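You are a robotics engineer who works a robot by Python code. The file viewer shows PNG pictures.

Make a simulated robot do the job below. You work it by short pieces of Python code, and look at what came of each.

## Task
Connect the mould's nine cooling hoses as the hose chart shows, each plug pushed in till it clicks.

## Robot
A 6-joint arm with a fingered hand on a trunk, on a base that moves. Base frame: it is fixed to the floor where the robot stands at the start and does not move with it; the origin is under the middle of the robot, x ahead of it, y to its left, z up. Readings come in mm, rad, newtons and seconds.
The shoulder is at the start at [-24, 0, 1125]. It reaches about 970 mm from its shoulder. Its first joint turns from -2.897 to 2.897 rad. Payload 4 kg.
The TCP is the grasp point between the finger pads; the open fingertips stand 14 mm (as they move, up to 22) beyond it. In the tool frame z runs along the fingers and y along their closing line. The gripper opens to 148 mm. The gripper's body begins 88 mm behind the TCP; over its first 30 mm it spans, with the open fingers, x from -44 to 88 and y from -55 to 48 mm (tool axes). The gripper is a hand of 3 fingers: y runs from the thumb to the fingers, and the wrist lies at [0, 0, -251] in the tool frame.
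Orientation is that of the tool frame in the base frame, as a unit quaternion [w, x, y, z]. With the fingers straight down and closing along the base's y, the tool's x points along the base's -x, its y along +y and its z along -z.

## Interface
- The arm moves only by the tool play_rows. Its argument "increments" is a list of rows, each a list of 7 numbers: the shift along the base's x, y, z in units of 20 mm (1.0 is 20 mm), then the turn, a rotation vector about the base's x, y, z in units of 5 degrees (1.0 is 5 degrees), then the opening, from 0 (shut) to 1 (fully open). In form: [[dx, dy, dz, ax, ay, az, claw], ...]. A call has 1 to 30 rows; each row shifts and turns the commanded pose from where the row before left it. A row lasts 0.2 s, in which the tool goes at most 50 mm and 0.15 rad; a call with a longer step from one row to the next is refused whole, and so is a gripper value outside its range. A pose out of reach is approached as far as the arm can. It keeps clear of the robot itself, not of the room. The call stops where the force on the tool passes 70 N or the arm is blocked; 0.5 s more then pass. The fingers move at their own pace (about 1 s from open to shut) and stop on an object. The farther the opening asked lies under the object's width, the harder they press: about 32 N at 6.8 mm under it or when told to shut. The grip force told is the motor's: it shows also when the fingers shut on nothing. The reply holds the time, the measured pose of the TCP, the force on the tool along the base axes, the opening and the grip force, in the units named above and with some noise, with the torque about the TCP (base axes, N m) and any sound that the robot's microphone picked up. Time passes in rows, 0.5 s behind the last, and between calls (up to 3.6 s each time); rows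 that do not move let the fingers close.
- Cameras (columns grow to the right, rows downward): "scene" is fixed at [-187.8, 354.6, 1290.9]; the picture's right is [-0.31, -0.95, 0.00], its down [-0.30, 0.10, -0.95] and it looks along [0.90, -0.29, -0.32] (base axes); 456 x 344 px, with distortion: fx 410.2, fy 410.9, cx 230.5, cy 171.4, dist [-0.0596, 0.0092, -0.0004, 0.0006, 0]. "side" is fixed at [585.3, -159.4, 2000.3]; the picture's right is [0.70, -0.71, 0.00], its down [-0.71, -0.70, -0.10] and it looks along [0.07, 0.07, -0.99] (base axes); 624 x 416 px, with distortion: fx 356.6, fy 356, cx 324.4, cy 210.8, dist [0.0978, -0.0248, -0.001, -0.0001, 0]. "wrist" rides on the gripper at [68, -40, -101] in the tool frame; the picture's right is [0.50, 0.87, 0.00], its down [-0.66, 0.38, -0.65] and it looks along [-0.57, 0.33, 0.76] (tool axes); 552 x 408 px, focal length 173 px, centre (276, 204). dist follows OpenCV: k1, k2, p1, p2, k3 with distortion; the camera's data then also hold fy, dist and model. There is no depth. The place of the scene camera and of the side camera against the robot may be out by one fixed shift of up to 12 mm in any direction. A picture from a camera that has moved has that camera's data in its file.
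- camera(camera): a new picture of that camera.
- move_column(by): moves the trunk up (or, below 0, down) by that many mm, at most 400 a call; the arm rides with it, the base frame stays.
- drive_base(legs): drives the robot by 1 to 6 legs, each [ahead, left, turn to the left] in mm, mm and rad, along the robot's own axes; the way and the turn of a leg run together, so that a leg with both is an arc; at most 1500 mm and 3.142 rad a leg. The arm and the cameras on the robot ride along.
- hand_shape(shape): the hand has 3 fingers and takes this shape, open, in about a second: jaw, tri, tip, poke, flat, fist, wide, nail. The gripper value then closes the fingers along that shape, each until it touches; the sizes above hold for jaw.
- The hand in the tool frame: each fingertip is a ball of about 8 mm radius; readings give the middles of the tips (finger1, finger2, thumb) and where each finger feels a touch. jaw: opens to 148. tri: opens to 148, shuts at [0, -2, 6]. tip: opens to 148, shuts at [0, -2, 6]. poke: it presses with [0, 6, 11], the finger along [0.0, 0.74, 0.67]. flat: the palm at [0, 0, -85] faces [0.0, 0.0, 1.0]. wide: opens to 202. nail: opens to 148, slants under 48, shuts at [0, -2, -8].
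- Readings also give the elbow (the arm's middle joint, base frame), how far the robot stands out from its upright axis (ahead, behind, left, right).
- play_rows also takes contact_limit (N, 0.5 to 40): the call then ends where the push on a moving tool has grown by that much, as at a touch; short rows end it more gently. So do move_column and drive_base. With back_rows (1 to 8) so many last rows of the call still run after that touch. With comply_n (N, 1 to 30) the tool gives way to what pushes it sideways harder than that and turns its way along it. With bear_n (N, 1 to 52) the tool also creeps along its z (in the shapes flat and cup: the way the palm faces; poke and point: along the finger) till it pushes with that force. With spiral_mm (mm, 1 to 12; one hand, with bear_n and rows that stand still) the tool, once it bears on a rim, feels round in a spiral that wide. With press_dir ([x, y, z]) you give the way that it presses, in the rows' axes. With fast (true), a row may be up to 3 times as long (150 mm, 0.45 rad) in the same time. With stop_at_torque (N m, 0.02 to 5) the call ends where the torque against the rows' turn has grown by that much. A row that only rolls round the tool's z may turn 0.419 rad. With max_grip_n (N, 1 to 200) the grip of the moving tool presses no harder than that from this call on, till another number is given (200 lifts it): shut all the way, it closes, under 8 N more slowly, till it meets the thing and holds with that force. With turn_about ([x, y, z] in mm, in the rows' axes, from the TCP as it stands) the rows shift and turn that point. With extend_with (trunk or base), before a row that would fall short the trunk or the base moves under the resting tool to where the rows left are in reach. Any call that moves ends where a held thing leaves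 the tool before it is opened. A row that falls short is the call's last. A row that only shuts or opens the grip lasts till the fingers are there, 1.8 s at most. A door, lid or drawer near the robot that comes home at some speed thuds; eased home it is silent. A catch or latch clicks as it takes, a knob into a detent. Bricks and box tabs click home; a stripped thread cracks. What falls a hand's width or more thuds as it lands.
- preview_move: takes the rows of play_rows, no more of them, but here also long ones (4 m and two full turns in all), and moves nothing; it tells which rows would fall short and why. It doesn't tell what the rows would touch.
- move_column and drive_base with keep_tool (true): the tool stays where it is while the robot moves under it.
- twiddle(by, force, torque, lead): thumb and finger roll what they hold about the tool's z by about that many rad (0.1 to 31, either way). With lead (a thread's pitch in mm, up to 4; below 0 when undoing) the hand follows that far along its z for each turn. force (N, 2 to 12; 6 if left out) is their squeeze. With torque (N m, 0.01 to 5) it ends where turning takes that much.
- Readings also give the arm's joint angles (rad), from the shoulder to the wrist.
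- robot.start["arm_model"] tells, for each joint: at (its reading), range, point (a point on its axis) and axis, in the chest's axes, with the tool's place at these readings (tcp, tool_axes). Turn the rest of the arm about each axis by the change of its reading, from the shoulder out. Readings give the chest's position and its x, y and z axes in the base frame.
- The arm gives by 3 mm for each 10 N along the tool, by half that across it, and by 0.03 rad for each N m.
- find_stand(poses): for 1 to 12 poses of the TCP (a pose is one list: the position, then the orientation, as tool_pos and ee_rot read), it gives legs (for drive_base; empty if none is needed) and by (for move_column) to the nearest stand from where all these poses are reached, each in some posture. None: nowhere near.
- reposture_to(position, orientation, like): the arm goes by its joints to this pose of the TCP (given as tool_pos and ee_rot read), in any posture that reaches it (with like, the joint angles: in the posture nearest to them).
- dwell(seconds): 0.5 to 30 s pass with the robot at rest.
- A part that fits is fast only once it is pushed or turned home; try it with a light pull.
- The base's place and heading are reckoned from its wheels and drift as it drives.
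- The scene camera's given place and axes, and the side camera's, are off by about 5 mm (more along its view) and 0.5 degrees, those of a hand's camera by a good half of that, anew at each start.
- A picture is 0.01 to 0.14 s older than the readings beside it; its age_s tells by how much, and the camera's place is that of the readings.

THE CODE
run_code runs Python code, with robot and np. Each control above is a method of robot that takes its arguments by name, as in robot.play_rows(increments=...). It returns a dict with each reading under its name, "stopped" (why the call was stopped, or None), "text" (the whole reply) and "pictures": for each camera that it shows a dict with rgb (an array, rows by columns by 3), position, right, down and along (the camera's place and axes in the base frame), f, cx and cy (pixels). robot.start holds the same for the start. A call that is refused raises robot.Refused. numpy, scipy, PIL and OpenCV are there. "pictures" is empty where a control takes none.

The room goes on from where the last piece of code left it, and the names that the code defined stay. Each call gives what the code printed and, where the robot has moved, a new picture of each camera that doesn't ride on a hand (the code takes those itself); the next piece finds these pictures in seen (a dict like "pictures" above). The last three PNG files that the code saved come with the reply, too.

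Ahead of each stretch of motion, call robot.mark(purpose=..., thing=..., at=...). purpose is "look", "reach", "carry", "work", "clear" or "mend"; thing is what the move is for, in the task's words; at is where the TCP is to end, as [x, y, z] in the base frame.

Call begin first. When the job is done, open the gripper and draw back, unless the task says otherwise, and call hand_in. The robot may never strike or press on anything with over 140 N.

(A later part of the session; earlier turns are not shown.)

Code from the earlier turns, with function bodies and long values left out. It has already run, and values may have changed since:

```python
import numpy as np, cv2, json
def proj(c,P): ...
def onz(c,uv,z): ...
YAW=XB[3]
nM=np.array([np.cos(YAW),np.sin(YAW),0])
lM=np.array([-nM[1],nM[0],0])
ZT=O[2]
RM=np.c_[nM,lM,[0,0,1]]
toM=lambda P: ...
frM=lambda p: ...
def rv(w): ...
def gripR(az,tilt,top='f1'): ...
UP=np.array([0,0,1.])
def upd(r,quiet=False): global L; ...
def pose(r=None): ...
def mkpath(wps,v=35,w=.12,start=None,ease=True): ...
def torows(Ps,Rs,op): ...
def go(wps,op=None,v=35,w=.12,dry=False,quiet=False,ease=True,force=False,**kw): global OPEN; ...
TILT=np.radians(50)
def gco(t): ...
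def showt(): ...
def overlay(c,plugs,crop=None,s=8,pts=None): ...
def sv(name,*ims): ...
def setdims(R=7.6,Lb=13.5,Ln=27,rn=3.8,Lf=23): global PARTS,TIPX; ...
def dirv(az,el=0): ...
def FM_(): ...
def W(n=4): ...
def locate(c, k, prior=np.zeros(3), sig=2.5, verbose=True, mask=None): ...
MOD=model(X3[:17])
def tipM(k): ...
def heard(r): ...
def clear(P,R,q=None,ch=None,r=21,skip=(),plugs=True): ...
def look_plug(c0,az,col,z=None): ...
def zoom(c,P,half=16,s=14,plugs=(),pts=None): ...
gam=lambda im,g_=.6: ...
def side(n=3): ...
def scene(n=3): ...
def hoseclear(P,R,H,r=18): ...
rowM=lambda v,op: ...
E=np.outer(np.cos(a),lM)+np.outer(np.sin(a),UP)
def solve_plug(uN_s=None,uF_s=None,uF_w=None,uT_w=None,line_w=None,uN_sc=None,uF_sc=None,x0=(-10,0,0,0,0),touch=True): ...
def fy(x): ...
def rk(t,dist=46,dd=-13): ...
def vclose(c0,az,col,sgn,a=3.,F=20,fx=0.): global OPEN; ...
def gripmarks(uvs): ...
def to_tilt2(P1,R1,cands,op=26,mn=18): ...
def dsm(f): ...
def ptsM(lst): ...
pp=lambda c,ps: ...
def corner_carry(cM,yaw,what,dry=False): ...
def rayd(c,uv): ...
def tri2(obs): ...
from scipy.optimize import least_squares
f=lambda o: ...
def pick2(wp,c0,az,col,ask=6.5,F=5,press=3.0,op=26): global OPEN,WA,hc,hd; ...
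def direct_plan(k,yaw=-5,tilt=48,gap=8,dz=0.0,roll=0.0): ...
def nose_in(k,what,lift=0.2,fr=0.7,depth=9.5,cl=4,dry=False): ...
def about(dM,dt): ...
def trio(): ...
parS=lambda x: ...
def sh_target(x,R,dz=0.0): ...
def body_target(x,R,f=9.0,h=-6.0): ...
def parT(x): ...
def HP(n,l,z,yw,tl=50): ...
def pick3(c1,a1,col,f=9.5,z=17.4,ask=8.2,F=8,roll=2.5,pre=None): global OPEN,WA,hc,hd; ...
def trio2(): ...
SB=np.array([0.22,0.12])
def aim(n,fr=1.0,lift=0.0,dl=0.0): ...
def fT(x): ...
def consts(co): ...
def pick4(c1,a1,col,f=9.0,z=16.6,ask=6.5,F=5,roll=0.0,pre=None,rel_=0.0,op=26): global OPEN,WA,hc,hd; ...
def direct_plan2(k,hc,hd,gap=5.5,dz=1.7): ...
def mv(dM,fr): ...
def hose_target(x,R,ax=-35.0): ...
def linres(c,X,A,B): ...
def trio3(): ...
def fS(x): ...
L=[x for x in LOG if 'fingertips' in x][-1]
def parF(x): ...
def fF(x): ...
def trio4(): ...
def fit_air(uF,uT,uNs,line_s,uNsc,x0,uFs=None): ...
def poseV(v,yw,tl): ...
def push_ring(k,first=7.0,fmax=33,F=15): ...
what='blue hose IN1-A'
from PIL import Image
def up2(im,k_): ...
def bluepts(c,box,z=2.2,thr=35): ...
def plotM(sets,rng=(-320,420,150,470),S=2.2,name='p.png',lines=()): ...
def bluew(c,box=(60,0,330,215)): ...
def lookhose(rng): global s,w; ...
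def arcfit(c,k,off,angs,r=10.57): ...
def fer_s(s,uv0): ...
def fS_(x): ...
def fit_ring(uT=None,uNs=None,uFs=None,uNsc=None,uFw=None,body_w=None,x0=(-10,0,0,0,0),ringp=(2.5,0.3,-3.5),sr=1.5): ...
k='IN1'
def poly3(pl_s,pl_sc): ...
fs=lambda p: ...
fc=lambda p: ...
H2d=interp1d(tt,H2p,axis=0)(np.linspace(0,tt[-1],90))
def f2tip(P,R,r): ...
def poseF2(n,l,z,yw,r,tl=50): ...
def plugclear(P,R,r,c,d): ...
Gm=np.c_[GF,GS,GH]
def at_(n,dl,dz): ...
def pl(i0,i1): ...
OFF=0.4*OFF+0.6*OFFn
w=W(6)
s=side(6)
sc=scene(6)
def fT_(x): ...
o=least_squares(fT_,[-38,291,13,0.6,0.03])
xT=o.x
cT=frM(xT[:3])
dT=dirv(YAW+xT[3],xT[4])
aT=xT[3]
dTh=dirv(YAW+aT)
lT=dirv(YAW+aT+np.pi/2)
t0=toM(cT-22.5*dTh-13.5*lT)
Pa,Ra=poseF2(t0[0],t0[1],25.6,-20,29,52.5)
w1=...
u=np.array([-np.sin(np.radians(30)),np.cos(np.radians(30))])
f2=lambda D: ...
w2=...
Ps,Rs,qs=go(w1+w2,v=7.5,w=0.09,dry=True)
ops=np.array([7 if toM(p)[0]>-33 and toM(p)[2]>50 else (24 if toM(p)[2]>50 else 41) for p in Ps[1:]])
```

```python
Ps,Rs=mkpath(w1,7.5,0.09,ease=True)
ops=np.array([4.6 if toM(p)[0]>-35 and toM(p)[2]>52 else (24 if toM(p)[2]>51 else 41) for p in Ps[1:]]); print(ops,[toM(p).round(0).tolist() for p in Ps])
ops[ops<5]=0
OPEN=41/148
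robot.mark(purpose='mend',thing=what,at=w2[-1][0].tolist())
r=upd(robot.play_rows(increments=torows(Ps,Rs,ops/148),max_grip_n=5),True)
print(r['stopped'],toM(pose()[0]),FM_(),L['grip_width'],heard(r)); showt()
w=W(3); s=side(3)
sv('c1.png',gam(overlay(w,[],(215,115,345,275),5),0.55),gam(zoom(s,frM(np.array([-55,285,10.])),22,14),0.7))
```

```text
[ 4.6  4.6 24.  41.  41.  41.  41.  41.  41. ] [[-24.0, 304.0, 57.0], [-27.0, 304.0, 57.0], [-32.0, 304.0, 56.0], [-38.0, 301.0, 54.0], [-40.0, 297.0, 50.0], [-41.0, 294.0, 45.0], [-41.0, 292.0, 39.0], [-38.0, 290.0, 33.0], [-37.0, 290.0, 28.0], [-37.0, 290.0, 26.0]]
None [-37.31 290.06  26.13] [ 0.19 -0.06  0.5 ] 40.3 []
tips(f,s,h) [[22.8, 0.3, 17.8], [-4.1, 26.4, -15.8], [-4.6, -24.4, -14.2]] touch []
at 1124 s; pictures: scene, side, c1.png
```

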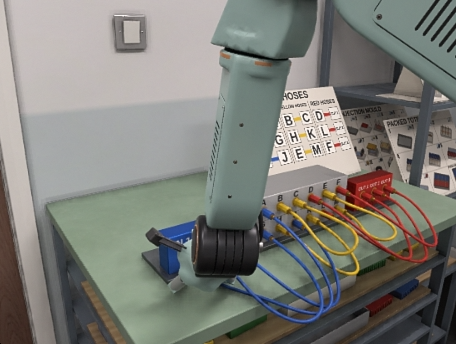

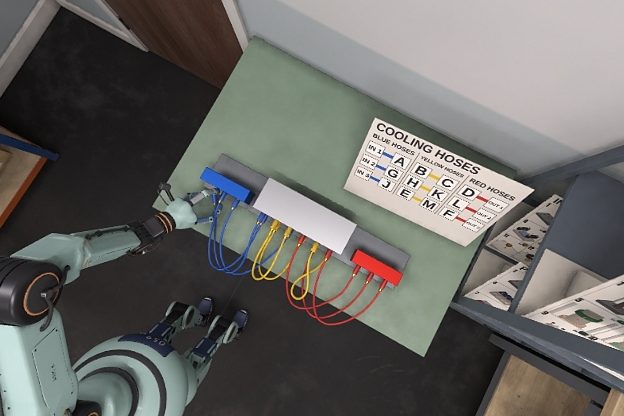

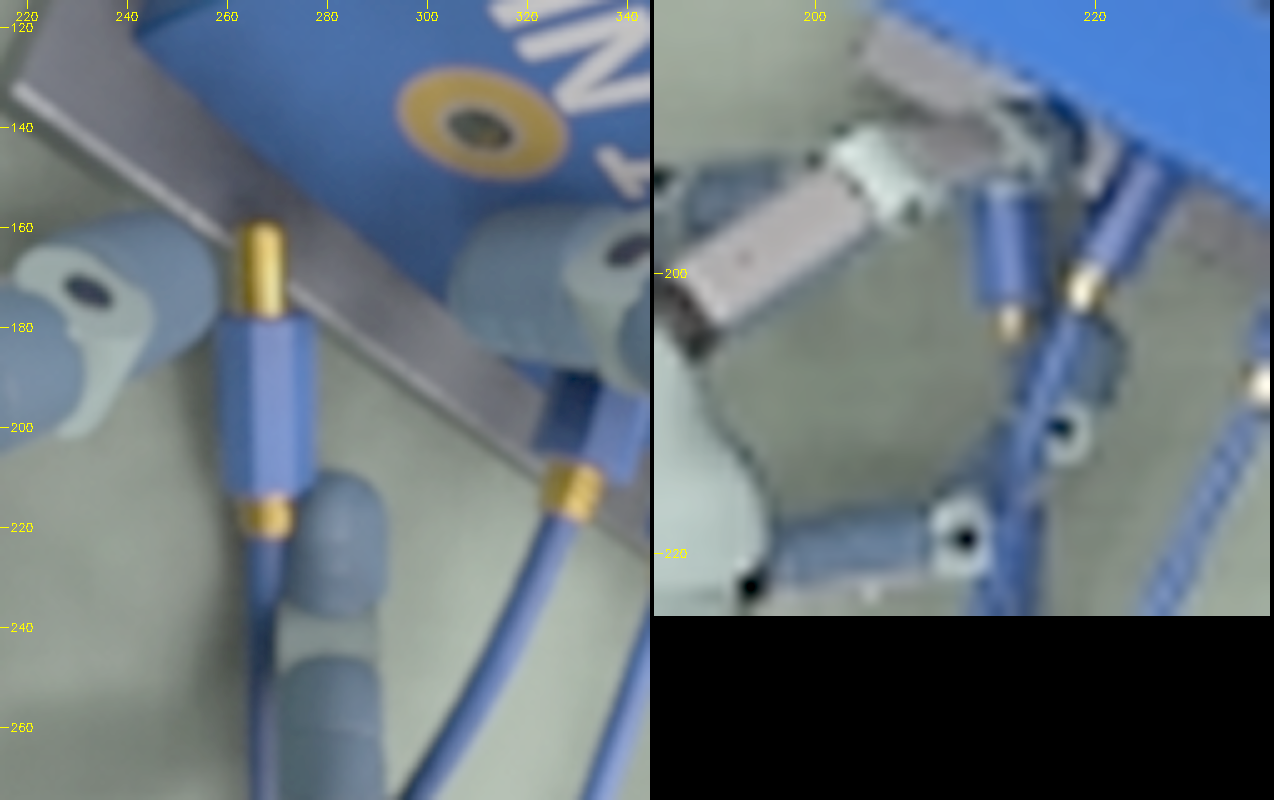

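```python
w2=[poseF2(*f2(14),25.2,-10,29,51),poseF2(*f2(29),24.8,4,29,50),poseF2(*f2(42),24.6,20,29,50),poseF2(-69,315,24.4,34,29,50)]
r=go(w2,v=7.5,w=0.09,quiet=True)
print(r['stopped'],toM(pose()[0]),FM_(),L['grip_width'],heard(r)); showt()
s=side(4); sc=scene(3)
c1,a1,im,w=look_plug(frM(np.array([-72,336,7.6])),YAW+np.radians(57),'B')
P,R=pose(); t2=P+R@np.array(L['fingertips'][1]); d_=dirv(a1); lft=dirv(a1+np.pi/2)
print('finger2',toM(t2),'axial',(t2-c1)@d_,'lat',(t2-c1)@lft)
sv('a1.png',gam(im),gam(zoom(s,frM(np.array([-65,320,10.])),22,14),0.7))
```

```text
None [-76.8  337.38  24.13] [ 1.18 -0.26 -0.2 ] 40.9 []
tips(f,s,h) [[22.8, 0.3, 17.8], [-5.5, 24.4, -14.4], [-4.6, -24.4, -14.2]] touch []
wrist fit M [-72.17 335.25   7.6 ] dir 57.6 moved [-0.2 -0.7  0. ] err 0.133 dP [-1.23 -0.59  1.97]
finger2 [-67.81 314.04   9.79] axial -15.589207953564216 lat -15.03416928303977
at 1127 s; pictures: scene, side, a1.png
```

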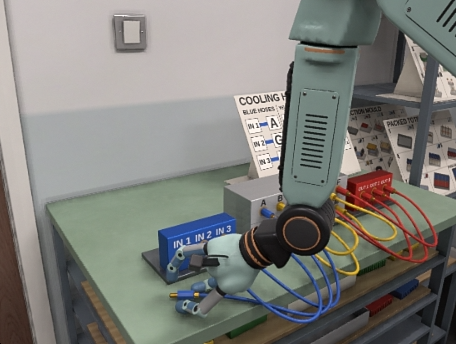

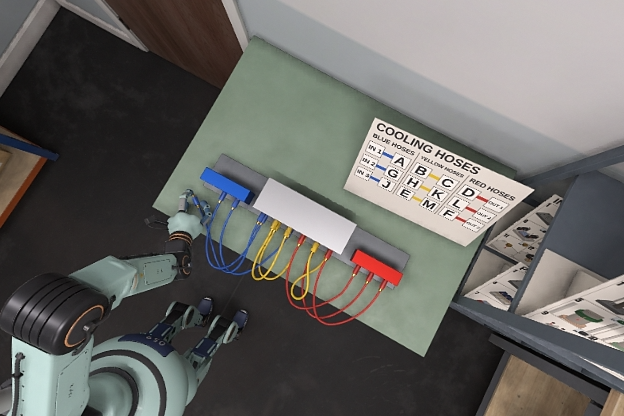

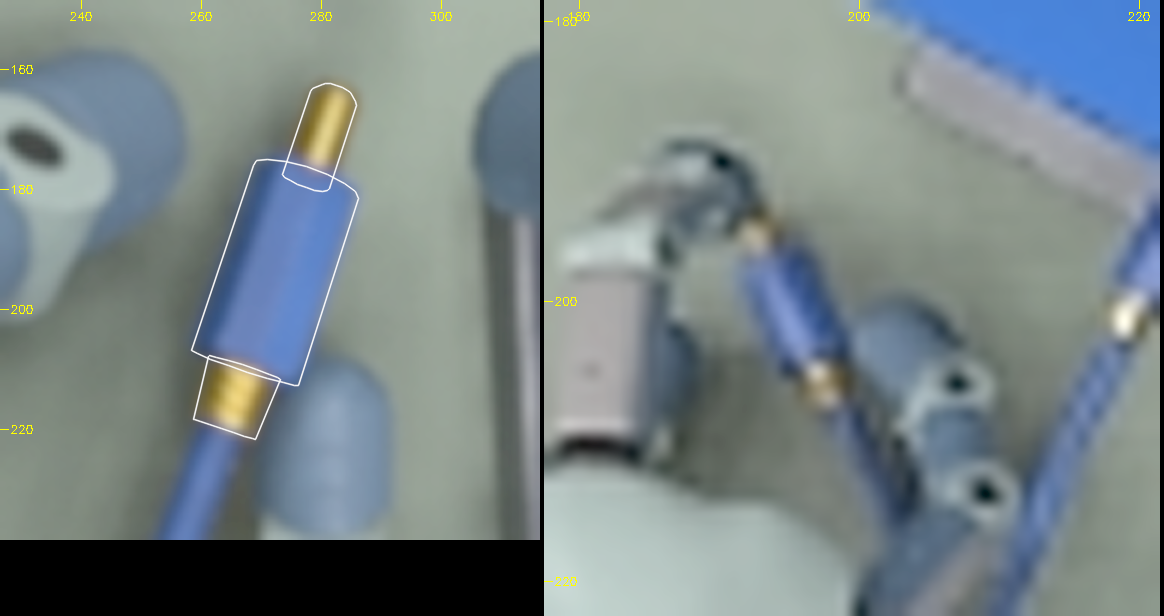

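```python
aa=a1-np.radians(0.5); Pg=np.array(c1)-10*dirv(aa)+0.5*dirv(aa+np.pi/2); Pg[2]=ZT+23.0; Rg=gripR(aa-np.radians(1),TILT)
Ps,Rs=mkpath([(Pg,Rg)],5,0.07,ease=False); n_=len(Ps)-1
ops=np.array([41,41,36,31,26,26,26][:n_-1]+[26])/148; print(n_,ops*148)
OPEN=26/148
robot.mark(purpose='reach',thing=what,at=(Pg-6*UP).tolist())
r=upd(robot.play_rows(increments=torows(Ps,Rs,ops)),True)
print(r['stopped'],toM(pose()[0]),FM_(),L['grip_width'],heard(r)); showt()
s=side(3)
c1,a1,im,w=look_plug(c1,a1,'B')
P,R=pose(); print('in hand',gco(R.T@(c1-P)).round(1))
sv('a1.png',gam(im),gam(zoom(s,frM(np.array([-70,315,10.])),22,14),0.7))
```

```text
6 [41. 41. 36. 31. 26. 26.]
None [-80.3  327.99  23.13] [-2.31 -0.03 -0.3 ] 24.2 []
tips(f,s,h) [[17.2, -0.0, 11.0], [-1.7, 17.7, -12.7], [-1.4, -17.3, -11.2]] touch []
wrist fit M [-75.46 333.98   7.6 ] dir 57.2 moved [-3.3 -1.3  0. ] err 0.174 dP [-1.07 -2.41  1.17]
in hand [  7.7   0.7 -15.5]
at 1128 s; pictures: scene, side, a1.png
```

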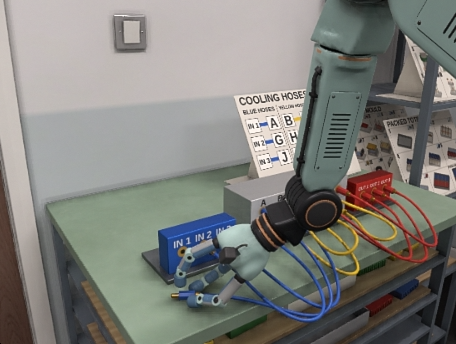

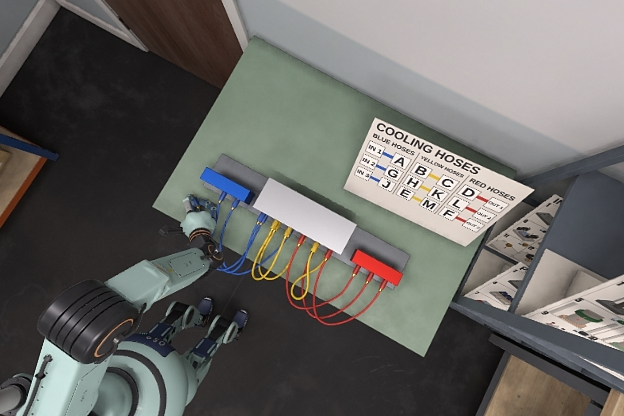

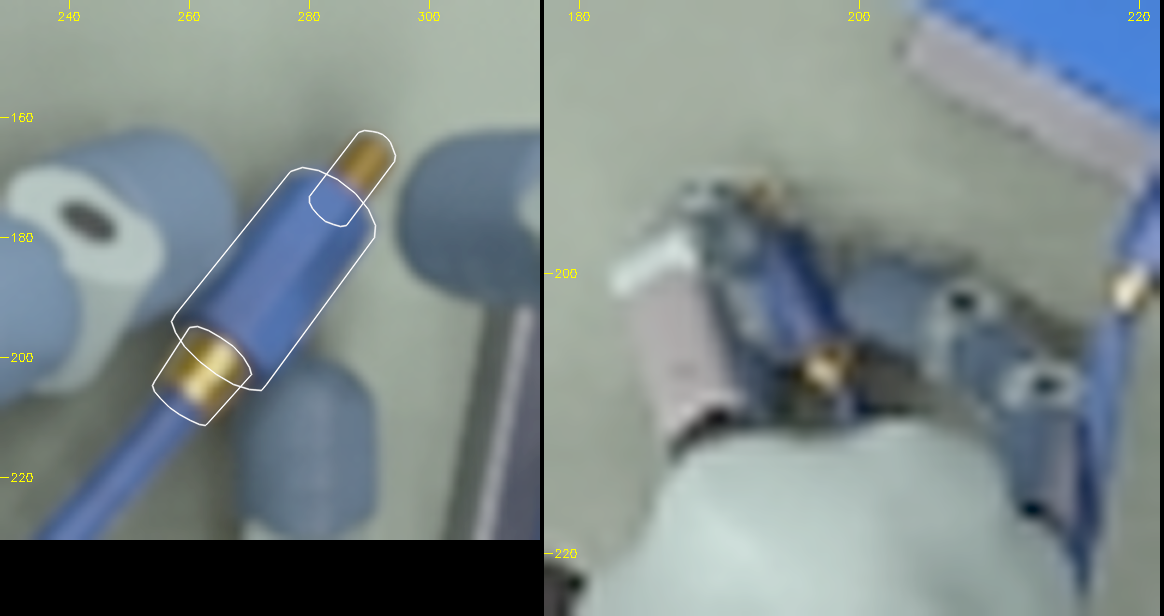

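```python
im=pick4(c1,a1,'B',f=8.6,rel_=-0.3,z=15.3)
w=WA
sv('a1.png',gam(im))
print(toM(pose()[0]),L['time'])
```

```text
down [-0.2 -0.2  3.5] [-3.7  2.9  7.9]
tips(f,s,h) [[18.5, -0.9, 12.3], [-1.8, 19.4, -10.8], [-2.7, -16.2, -11.2]] touch [None, [-1.1, 21.6, -19.6], [1.2, -14.9, -20.3]]
grip 5.3 12.5 [-3.7  1.7 10.3] None tcp z 17.5
tips(f,s,h) [[12.0, -1.0, 5.5], [1.2, 16.1, -8.4], [-0.5, -10.9, -8.3]] touch [[15.1, 1.9, -1.8], [0.9, 11.2, -7.8], [1.5, -7.3, -13.3]]
in hand [10.85  2.29 -9.43] yaw,pitch [-0.45 -1.81] tip [ 38.34   2.07 -10.29] alts [(0.199, -1.8)] res [ 1.14 -0.82]
[-81.77 325.93  17.53] 1131.2
at 1131 s; pictures: scene, side, a1.png
```

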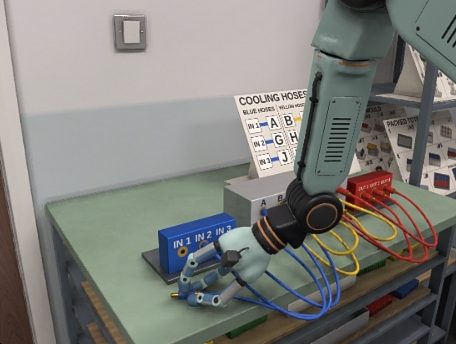

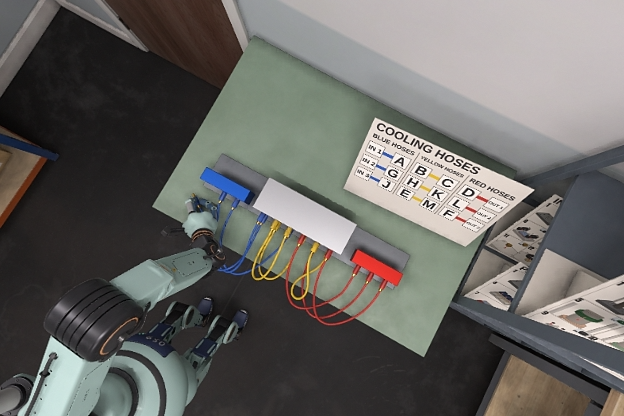

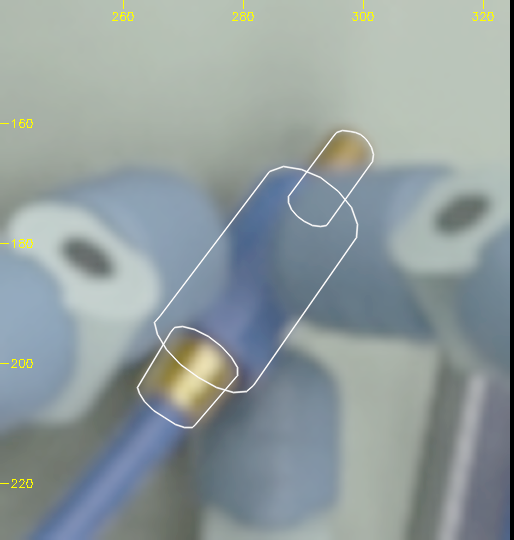

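```python
hd_p=Gm@np.array([0.992,-0.10,-0.07]); hd_p/=np.linalg.norm(hd_p); hc_p=Gm@np.array([9.9,0.8,-9.2])
R2=gripR(YAW+np.radians(-2.5),np.radians(53))
P2=MOD[k]+OFF-7*nM-0.8*lM+2.6*UP-R2@(hc_p+TIPX*hd_p); m2=toM(P2); print(m2,(R2@hd_p)@RM)
wp=[HP(-81,328,23.5,49,50),HP(-73,330,31,27,50.5),HP(-62,318,47,9,51.5),(P2+RM@np.array([-6,3.5,-1.5]),gripR(YAW+np.radians(0),np.radians(52.7))),(P2,R2)]
robot.mark(purpose='carry',thing=what,at=P2.tolist())
r=go(wp,v=15,w=0.145,ease=False,quiet=True)
print(r['stopped'],toM(pose()[0]),FM_(),L['grip_width'],L['gripper_force'],L['time'],heard(r)); showt()
w=W(2); s=side(2); sc=scene(2)
hc,hd=hc_p,hd_p
OFFn=locate(w,k,OFF); print(OFFn@RM,'tip',tipM(k),OPEN*148)
sv('c1.png',gam(overlay(w,[],(250,145,320,220),10),0.55),gam(zoom(sc,MOD[k]-24*nM,11,24),0.6),gam(zoom(s,MOD[k]-30*nM,12,26),0.7))
```

```text
[-48.76 303.17  60.43] [ 1.    0.06 -0.02]
None [-46.7  305.17  55.23] [-0.62 -0.65  0.1 ] 11.2 3.6 1133.2 []
tips(f,s,h) [[9.2, -0.8, 4.6], [1.9, 15.2, -8.6], [0.5, -10.7, -9.3]] touch [[9.5, 0.5, -2.3], [0.6, 10.3, -8.3], [0.4, -6.0, -8.4]]
rings [('IN1', [2.0, 1.7], np.float64(10.55), 22)] off M [-4.3   2.01  1.71] res 0.0 dP [-0.97 -0.33  0.71]
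[-4.3   2.01  1.71] tip [-4.99  1.29 -2.78] 6.5
at 1134 s; pictures: scene, side, c1.png
```

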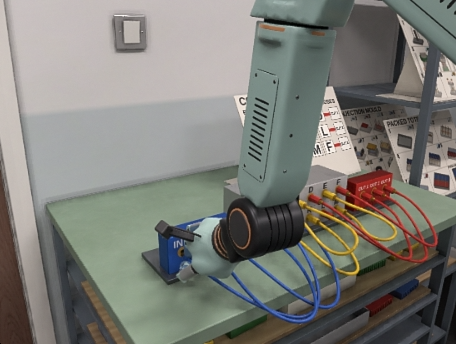

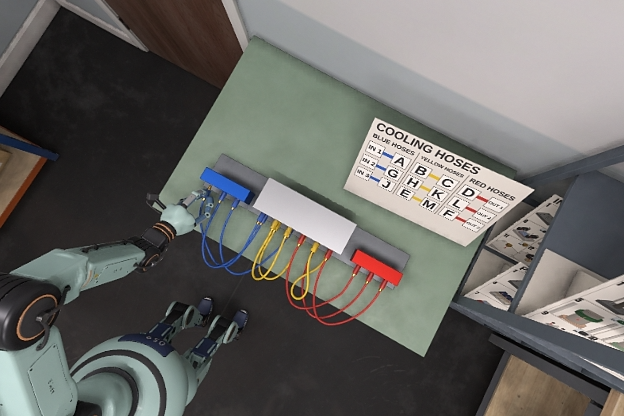

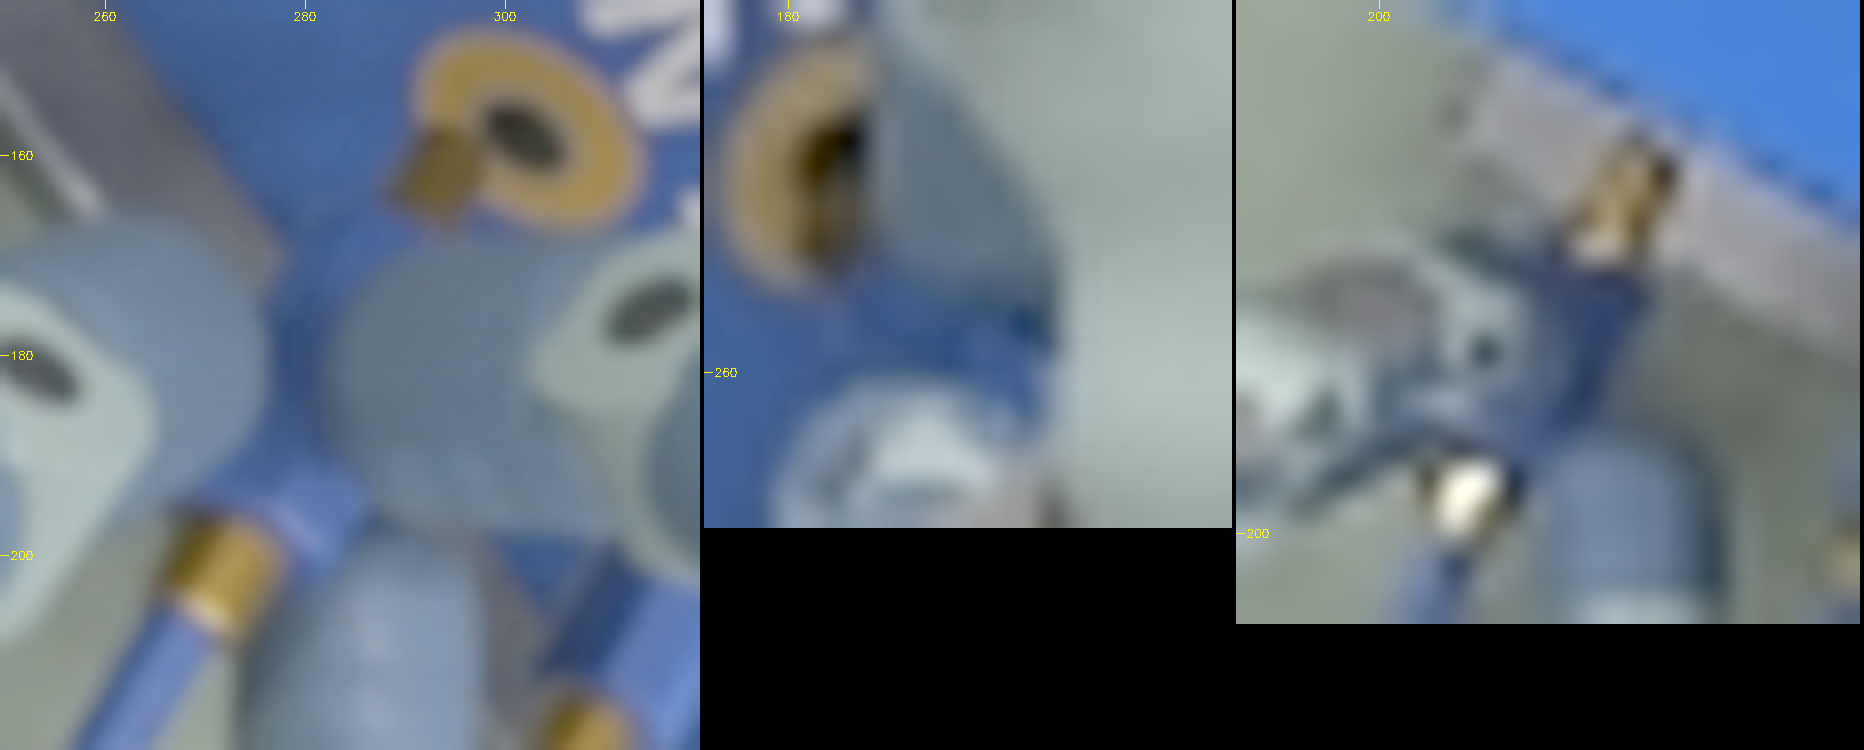

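```python
OFF=0.4*OFF+0.6*OFFn
hc,hd=solve_plug(np.array([209.35,187.2])+SB,np.array([203.3,198.6])+SB,(271.7,202.0),(294.3,160.5),x0=(-5,1,-2,0.06,0))
P,R=pose(); c=P+R@hc; d=R@hd
sv('c2.png',gam(overlay(w,[(c,d)],(250,145,320,220),10,np.vstack([proj(w,MOD[k]+OFF+10.5*E),proj(w,MOD[k]+OFF+3.7*E)])),0.55),gam(zoom(sc,MOD[k]-24*nM,11,24,plugs=[(c-OFF,d)]),0.6),gam(zoom(s,MOD[k]-30*nM,12,26,plugs=[(c-OFF,d)]),0.7))
```

```text
tip [-5.1  2.5 -3.8] yaw,pitch [ 4.5 -2.7] res [ 1.1  0.6  1.5 -0.  -0.2  0.9 -0.  -0.8 -0.8  1.7 -0.1] sd [0.4 0.6 0.7]
in hand [ 9.8  0.4 -9.3] [ 0.99 -0.12 -0.09]
at 1134 s; pictures: c2.png
```

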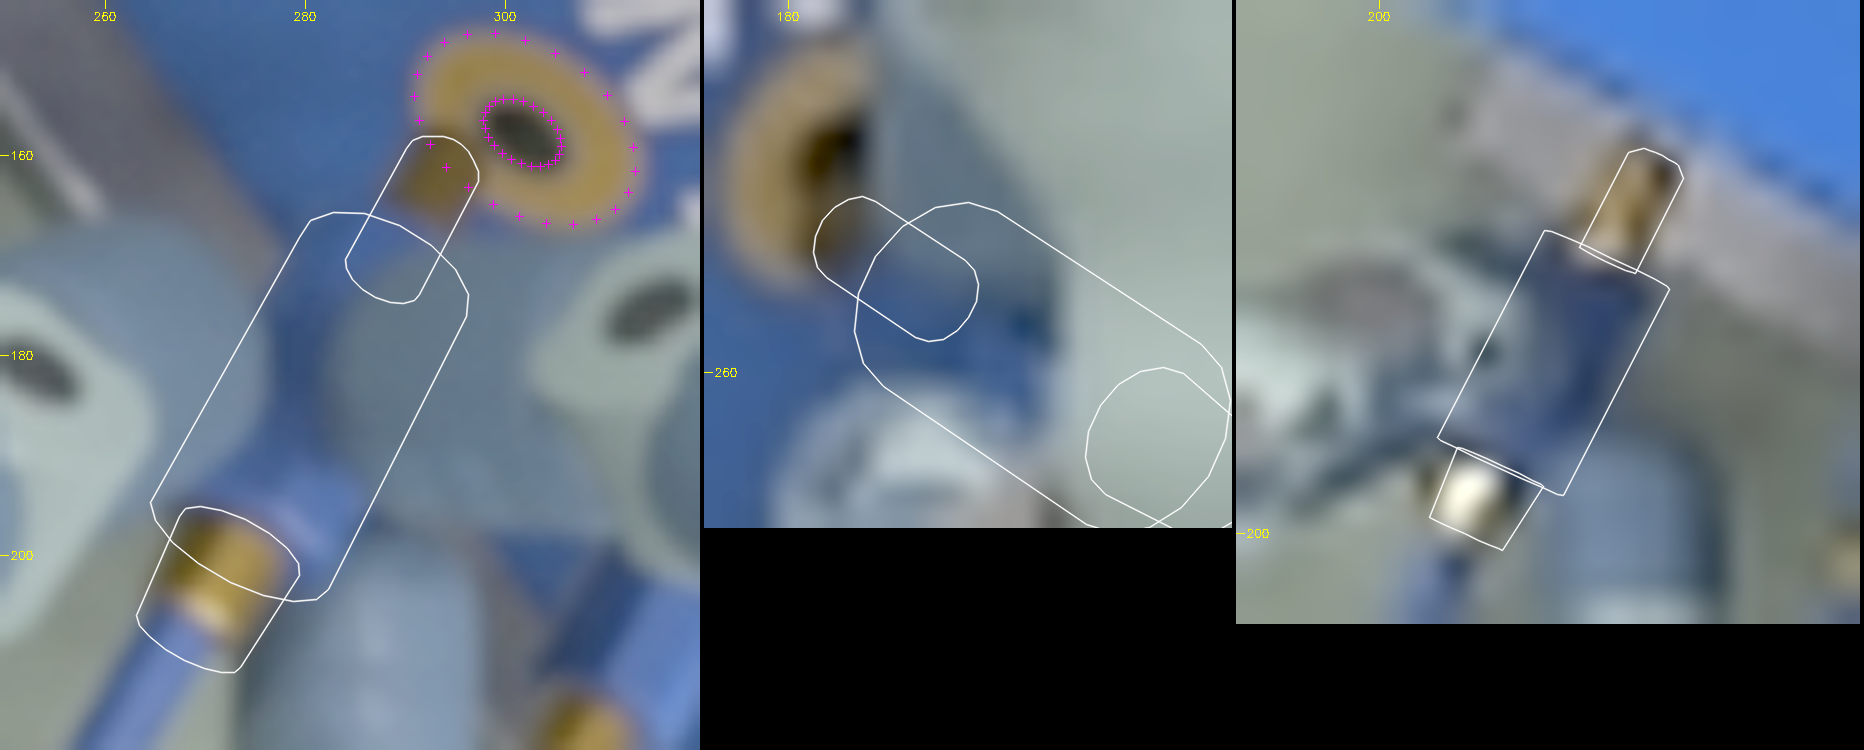

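```python
P,R=pose(); d=R@hd; dt_=dirv(YAW+np.radians(2.0),np.radians(-0.5)); R1=rv(np.cross(d,dt_))@R
wp=[at_(-3.5,-0.2,0.5),at_(2.6,-0.1,0.4)]
robot.mark(purpose='work',thing=what,at=at_(10,0,0)[0].tolist())
Ps,Rs=mkpath(wp[:1],3.0,0.05,ease=False); Ps2,Rs2=mkpath(wp[1:],3.2,0.05,start=wp[0],ease=False)
rows=torows(Ps,Rs,OPEN)+torows(Ps2,Rs2,OPEN); print(len(rows),OPEN*148)
r=upd(robot.play_rows(increments=rows),True)
print(r['stopped'],toM(pose()[0]),FM_(),L['grip_width'],L['gripper_force'],L['time'],heard(r),'tip',tipM(k)); showt()
w=W(3); s=side(3); sc=scene(2)
u1=fer_s(s,(205,197)); print(u1,toM(onz(s,u1,MOD[k][2])))
sv('c1.png',gam(overlay(w,[],(250,145,320,220),10),0.55),gam(zoom(sc,MOD[k]-24*nM,11,24),0.6),gam(zoom(s,MOD[k]-30*nM,12,26),0.7))
O2=arcfit(w,k,OFF,np.arange(-45,135,7.5))
sv('c2.png',gam(overlay(w,[],(279,146,311,172),24),0.45),gam(overlay(w,[],(279,146,311,172),24,np.vstack([proj(w,MOD[k]+O2+3.7*E),proj(w,MOD[k]+O2+10.57*E)])),0.45))
```

```text
4 6.5
None [-40.19 302.55  58.13] [-3.13  0.02  0.1 ] 12.7 4.5 1134.9 [] tip [ 1.78 -1.85  0.44]
tips(f,s,h) [[9.7, 0.1, 5.5], [0.2, 14.8, -8.8], [-0.0, -12.3, -9.2]] touch [None, [0.1, 8.2, -9.2], [1.6, -8.1, -9.9]]
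[204.   197.95] [-48.03 301.47  47.34]
24 [0.1  0.47] 0.54 [ 0.21  0.57 10.46]
at 1135 s; pictures: scene, side, c1.png, c2.png
```

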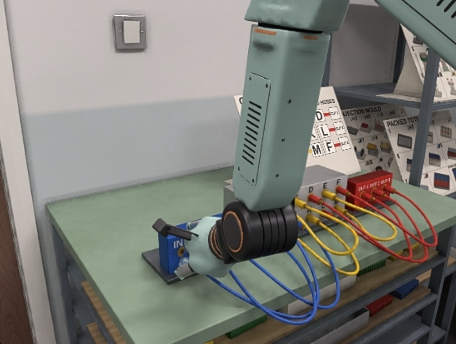

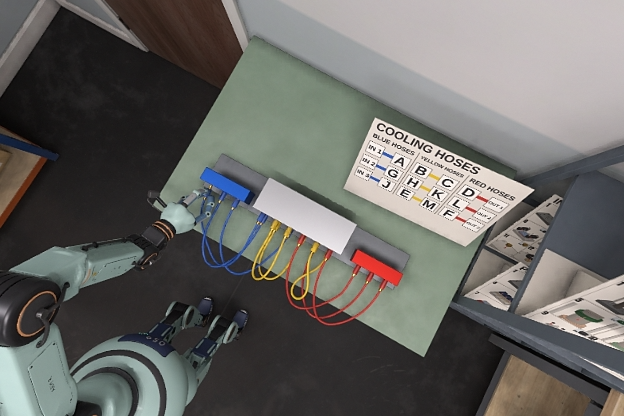

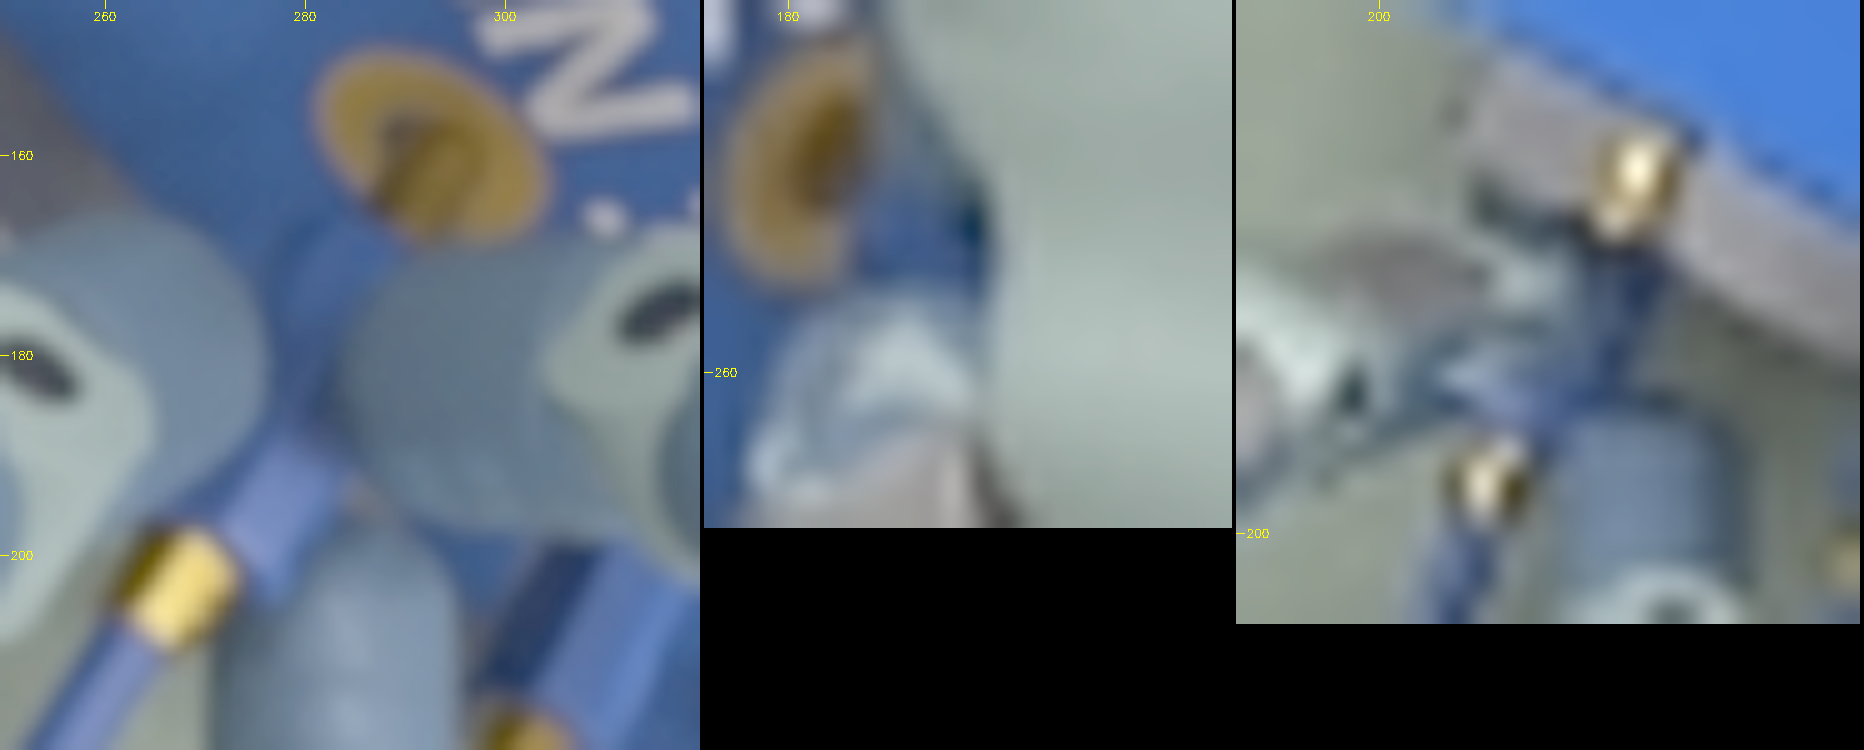

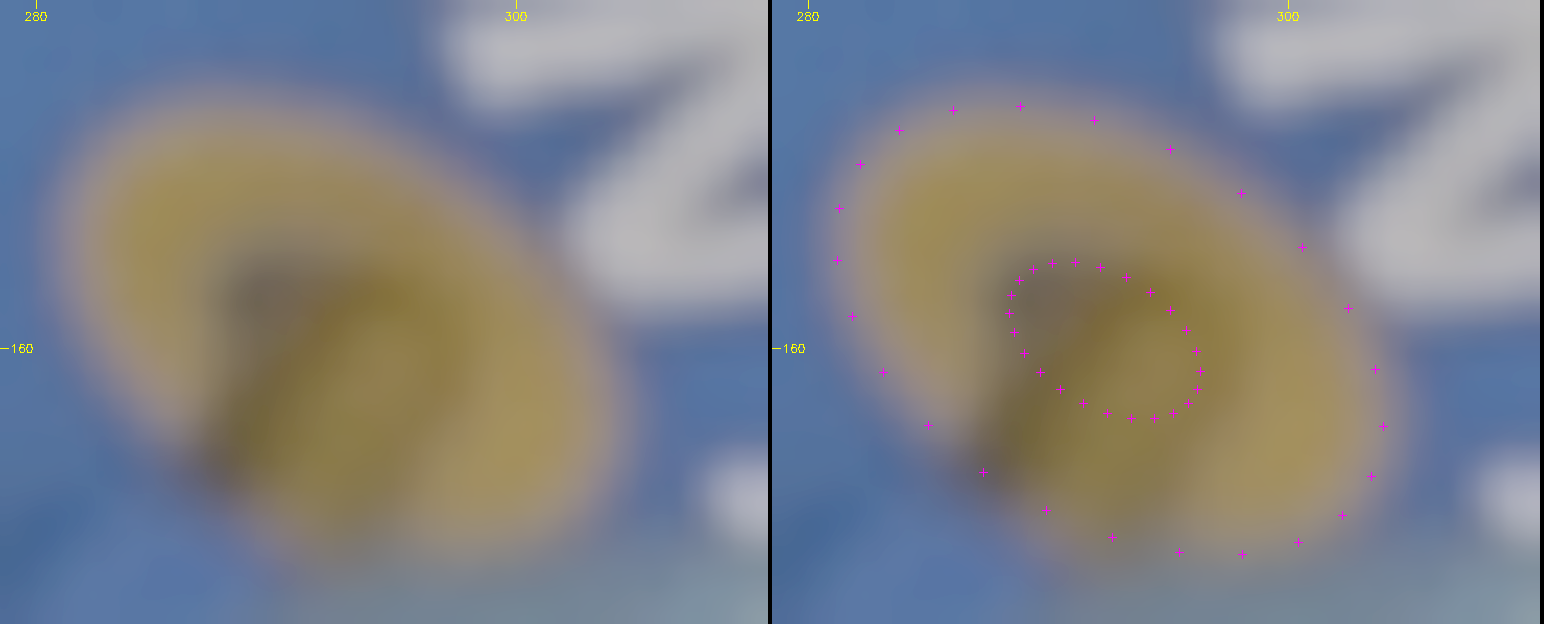

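```python
rows=[rowM([-2.2,0,-0.6],OPEN),rowM([0,0.3,-2.0],OPEN),rowM([2.8,0,0],OPEN),rowM([2.9,0,0],OPEN)]
r=upd(robot.play_rows(increments=rows),True)
print(r['stopped'],toM(pose()[0]),FM_(),L['grip_width'],L['gripper_force'],L['time'],heard(r),'tip',tipM(k)); showt()
w=W(3); s=side(3); sc=scene(2)
u1=fer_s(s,(205,197)); print(u1,toM(onz(s,u1,MOD[k][2])))
sv('c1.png',gam(overlay(w,[],(250,145,320,220),10),0.55),gam(zoom(sc,MOD[k]-24*nM,11,24),0.6),gam(zoom(s,MOD[k]-30*nM,12,26),0.7))
O2=arcfit(w,k,OFF,np.arange(-45,135,7.5))
sv('c2.png',gam(overlay(w,[],(279,148,311,174),24),0.45),gam(overlay(w,[],(279,148,311,174),24,np.vstack([proj(w,MOD[k]+O2+3.7*E),proj(w,MOD[k]+O2+10.57*E)])),0.45))
```

```text
None [-38.7  303.98  55.33] [-3.27 -0.78 -0.6 ] 10.8 3.8 1136.2 [] tip [ 3.26 -0.42 -2.36]
tips(f,s,h) [[10.5, 1.2, 6.4], [1.5, 15.0, -8.0], [0.2, -11.3, -9.0]] touch [None, [-0.1, 9.3, -8.6], [0.4, -6.1, -10.8]]
[205.2  197.22] [-44.33 299.46  47.34]
18 [-1.04 -1.78] 0.61 [-0.79 -1.54 10.3 ]
at 1136 s; pictures: scene, side, c1.png, c2.png
```

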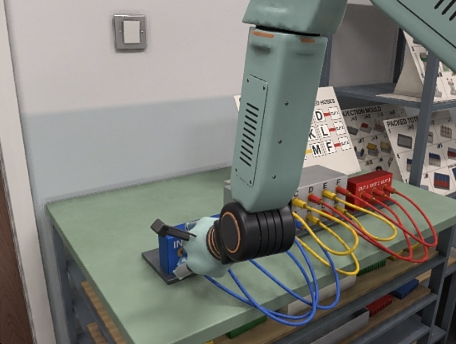

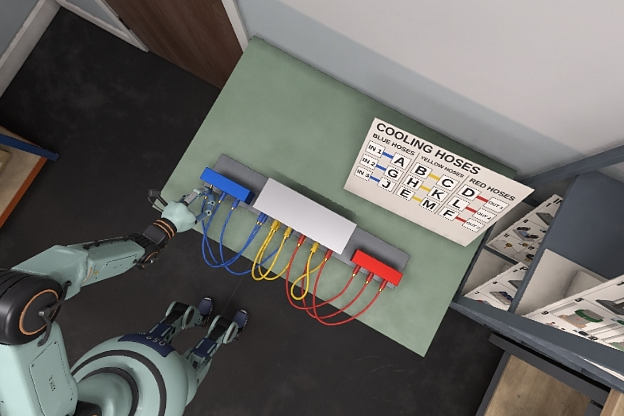

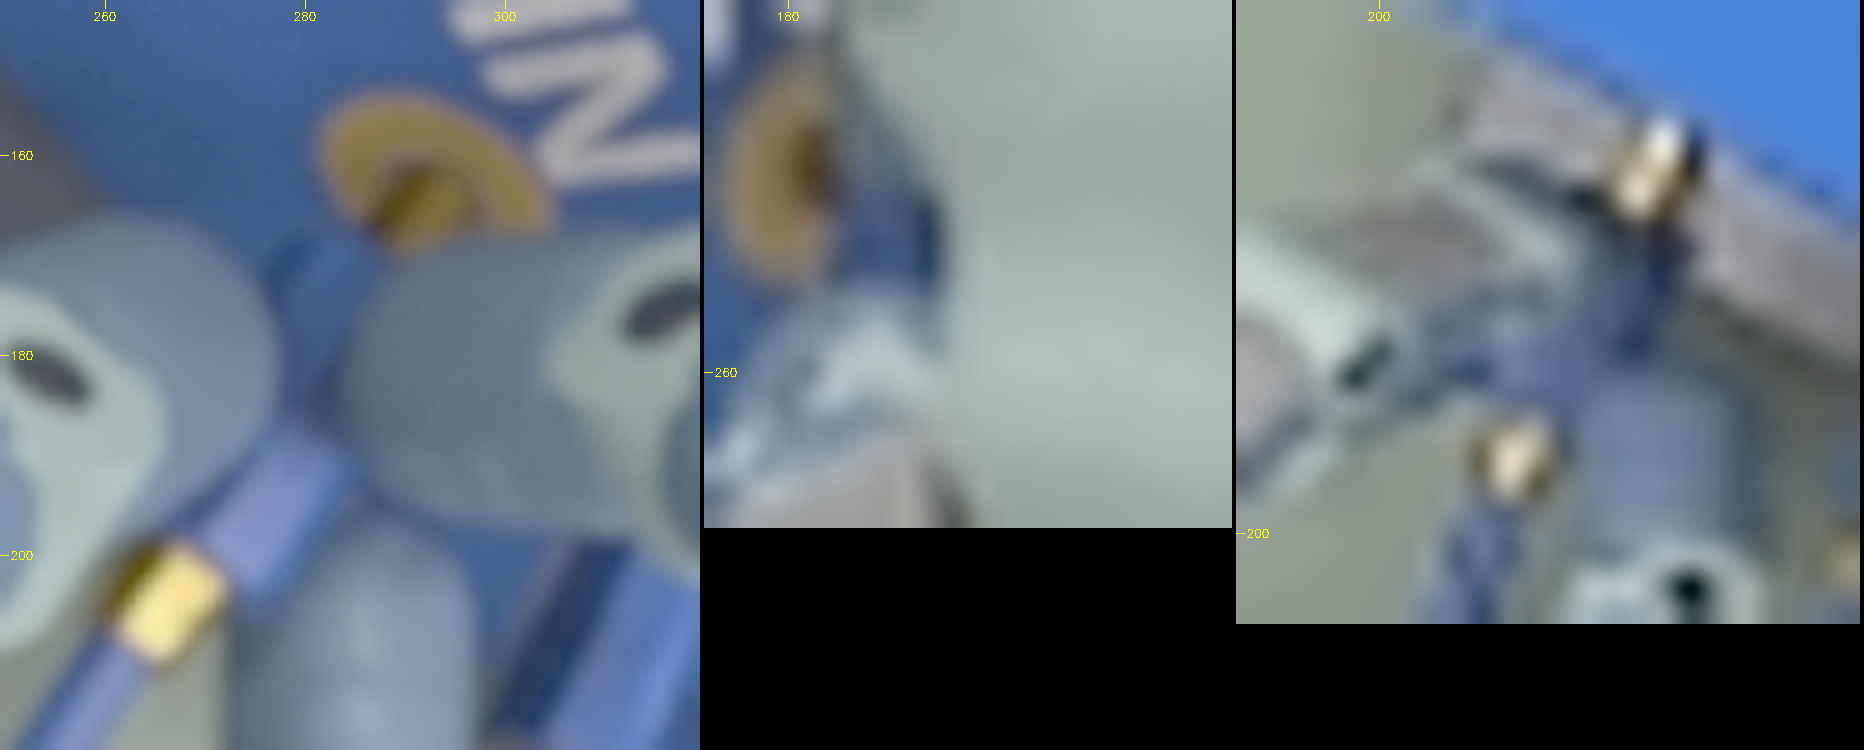

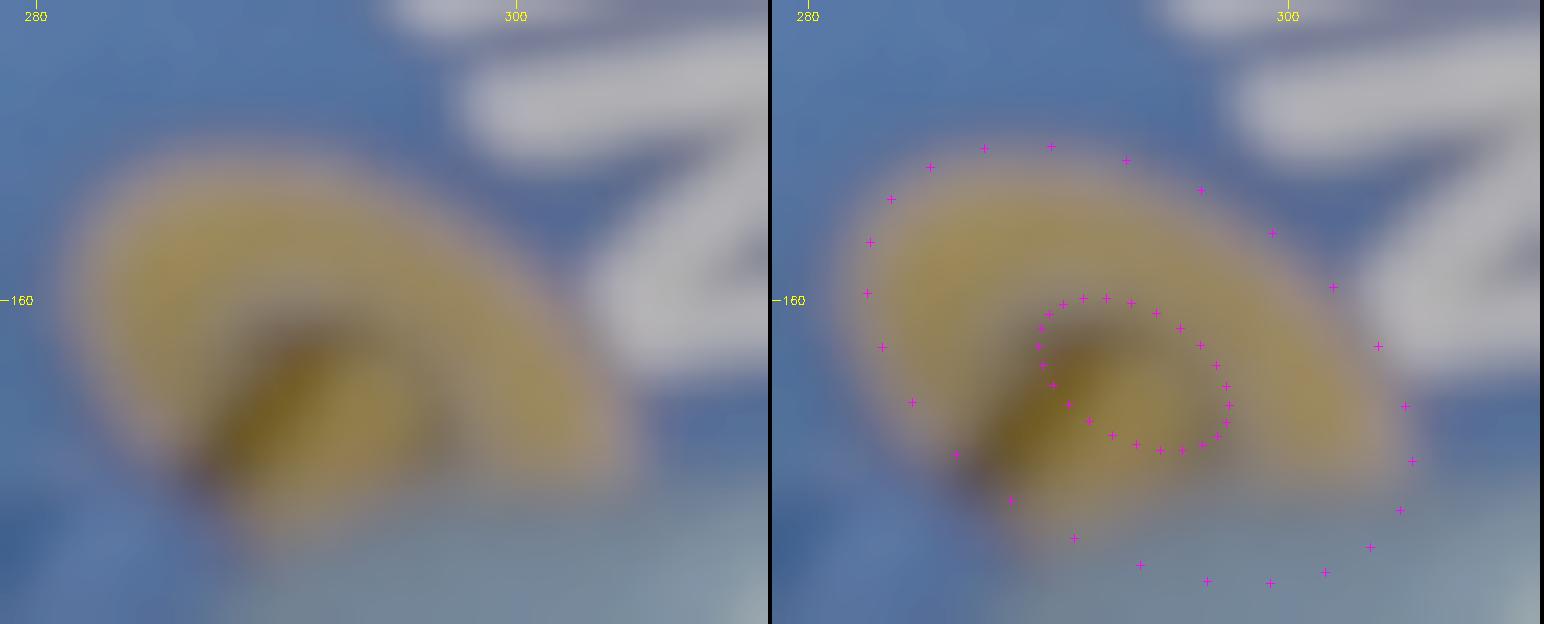

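```python
print(OPEN*148)
rows=[rowM([0.8,0,1.6],OPEN),rowM([2.5,0,1.2],OPEN),rowM([3.0,0,0.2],OPEN),rowM([3.0,0,0],OPEN)]
r=upd(robot.play_rows(increments=rows,max_grip_n=12),True)
print(r['stopped'],toM(pose()[0]),FM_(),L['grip_width'],L['gripper_force'],L['time'],heard(r),'tip',tipM(k)); showt()
w=W(3); s=side(3); sc=scene(2)
u1=fer_s(s,(206,196)); print(u1,toM(onz(s,u1,MOD[k][2])))
sv('c1.png',gam(overlay(w,[],(245,145,320,230),9),0.55),gam(zoom(sc,MOD[k]-24*nM,11,24),0.6),gam(zoom(s,MOD[k]-30*nM,12,26),0.7))
```

```text
6.5
None [-28.8  302.52  59.83] [-2.55 -0.47  0.6 ] 7.6 7.7 1137.5 [] tip [13.16 -1.83  2.12]
tips(f,s,h) [[5.3, -0.6, 2.1], [2.4, 11.2, -4.7], [0.6, -9.0, -7.4]] touch [None, [6.9, 7.4, -9.5], [3.3, -5.0, -12.0]]
[206.65 197.96] [-44.22 294.49  47.34]
at 1137 s; pictures: scene, side, c1.png
```

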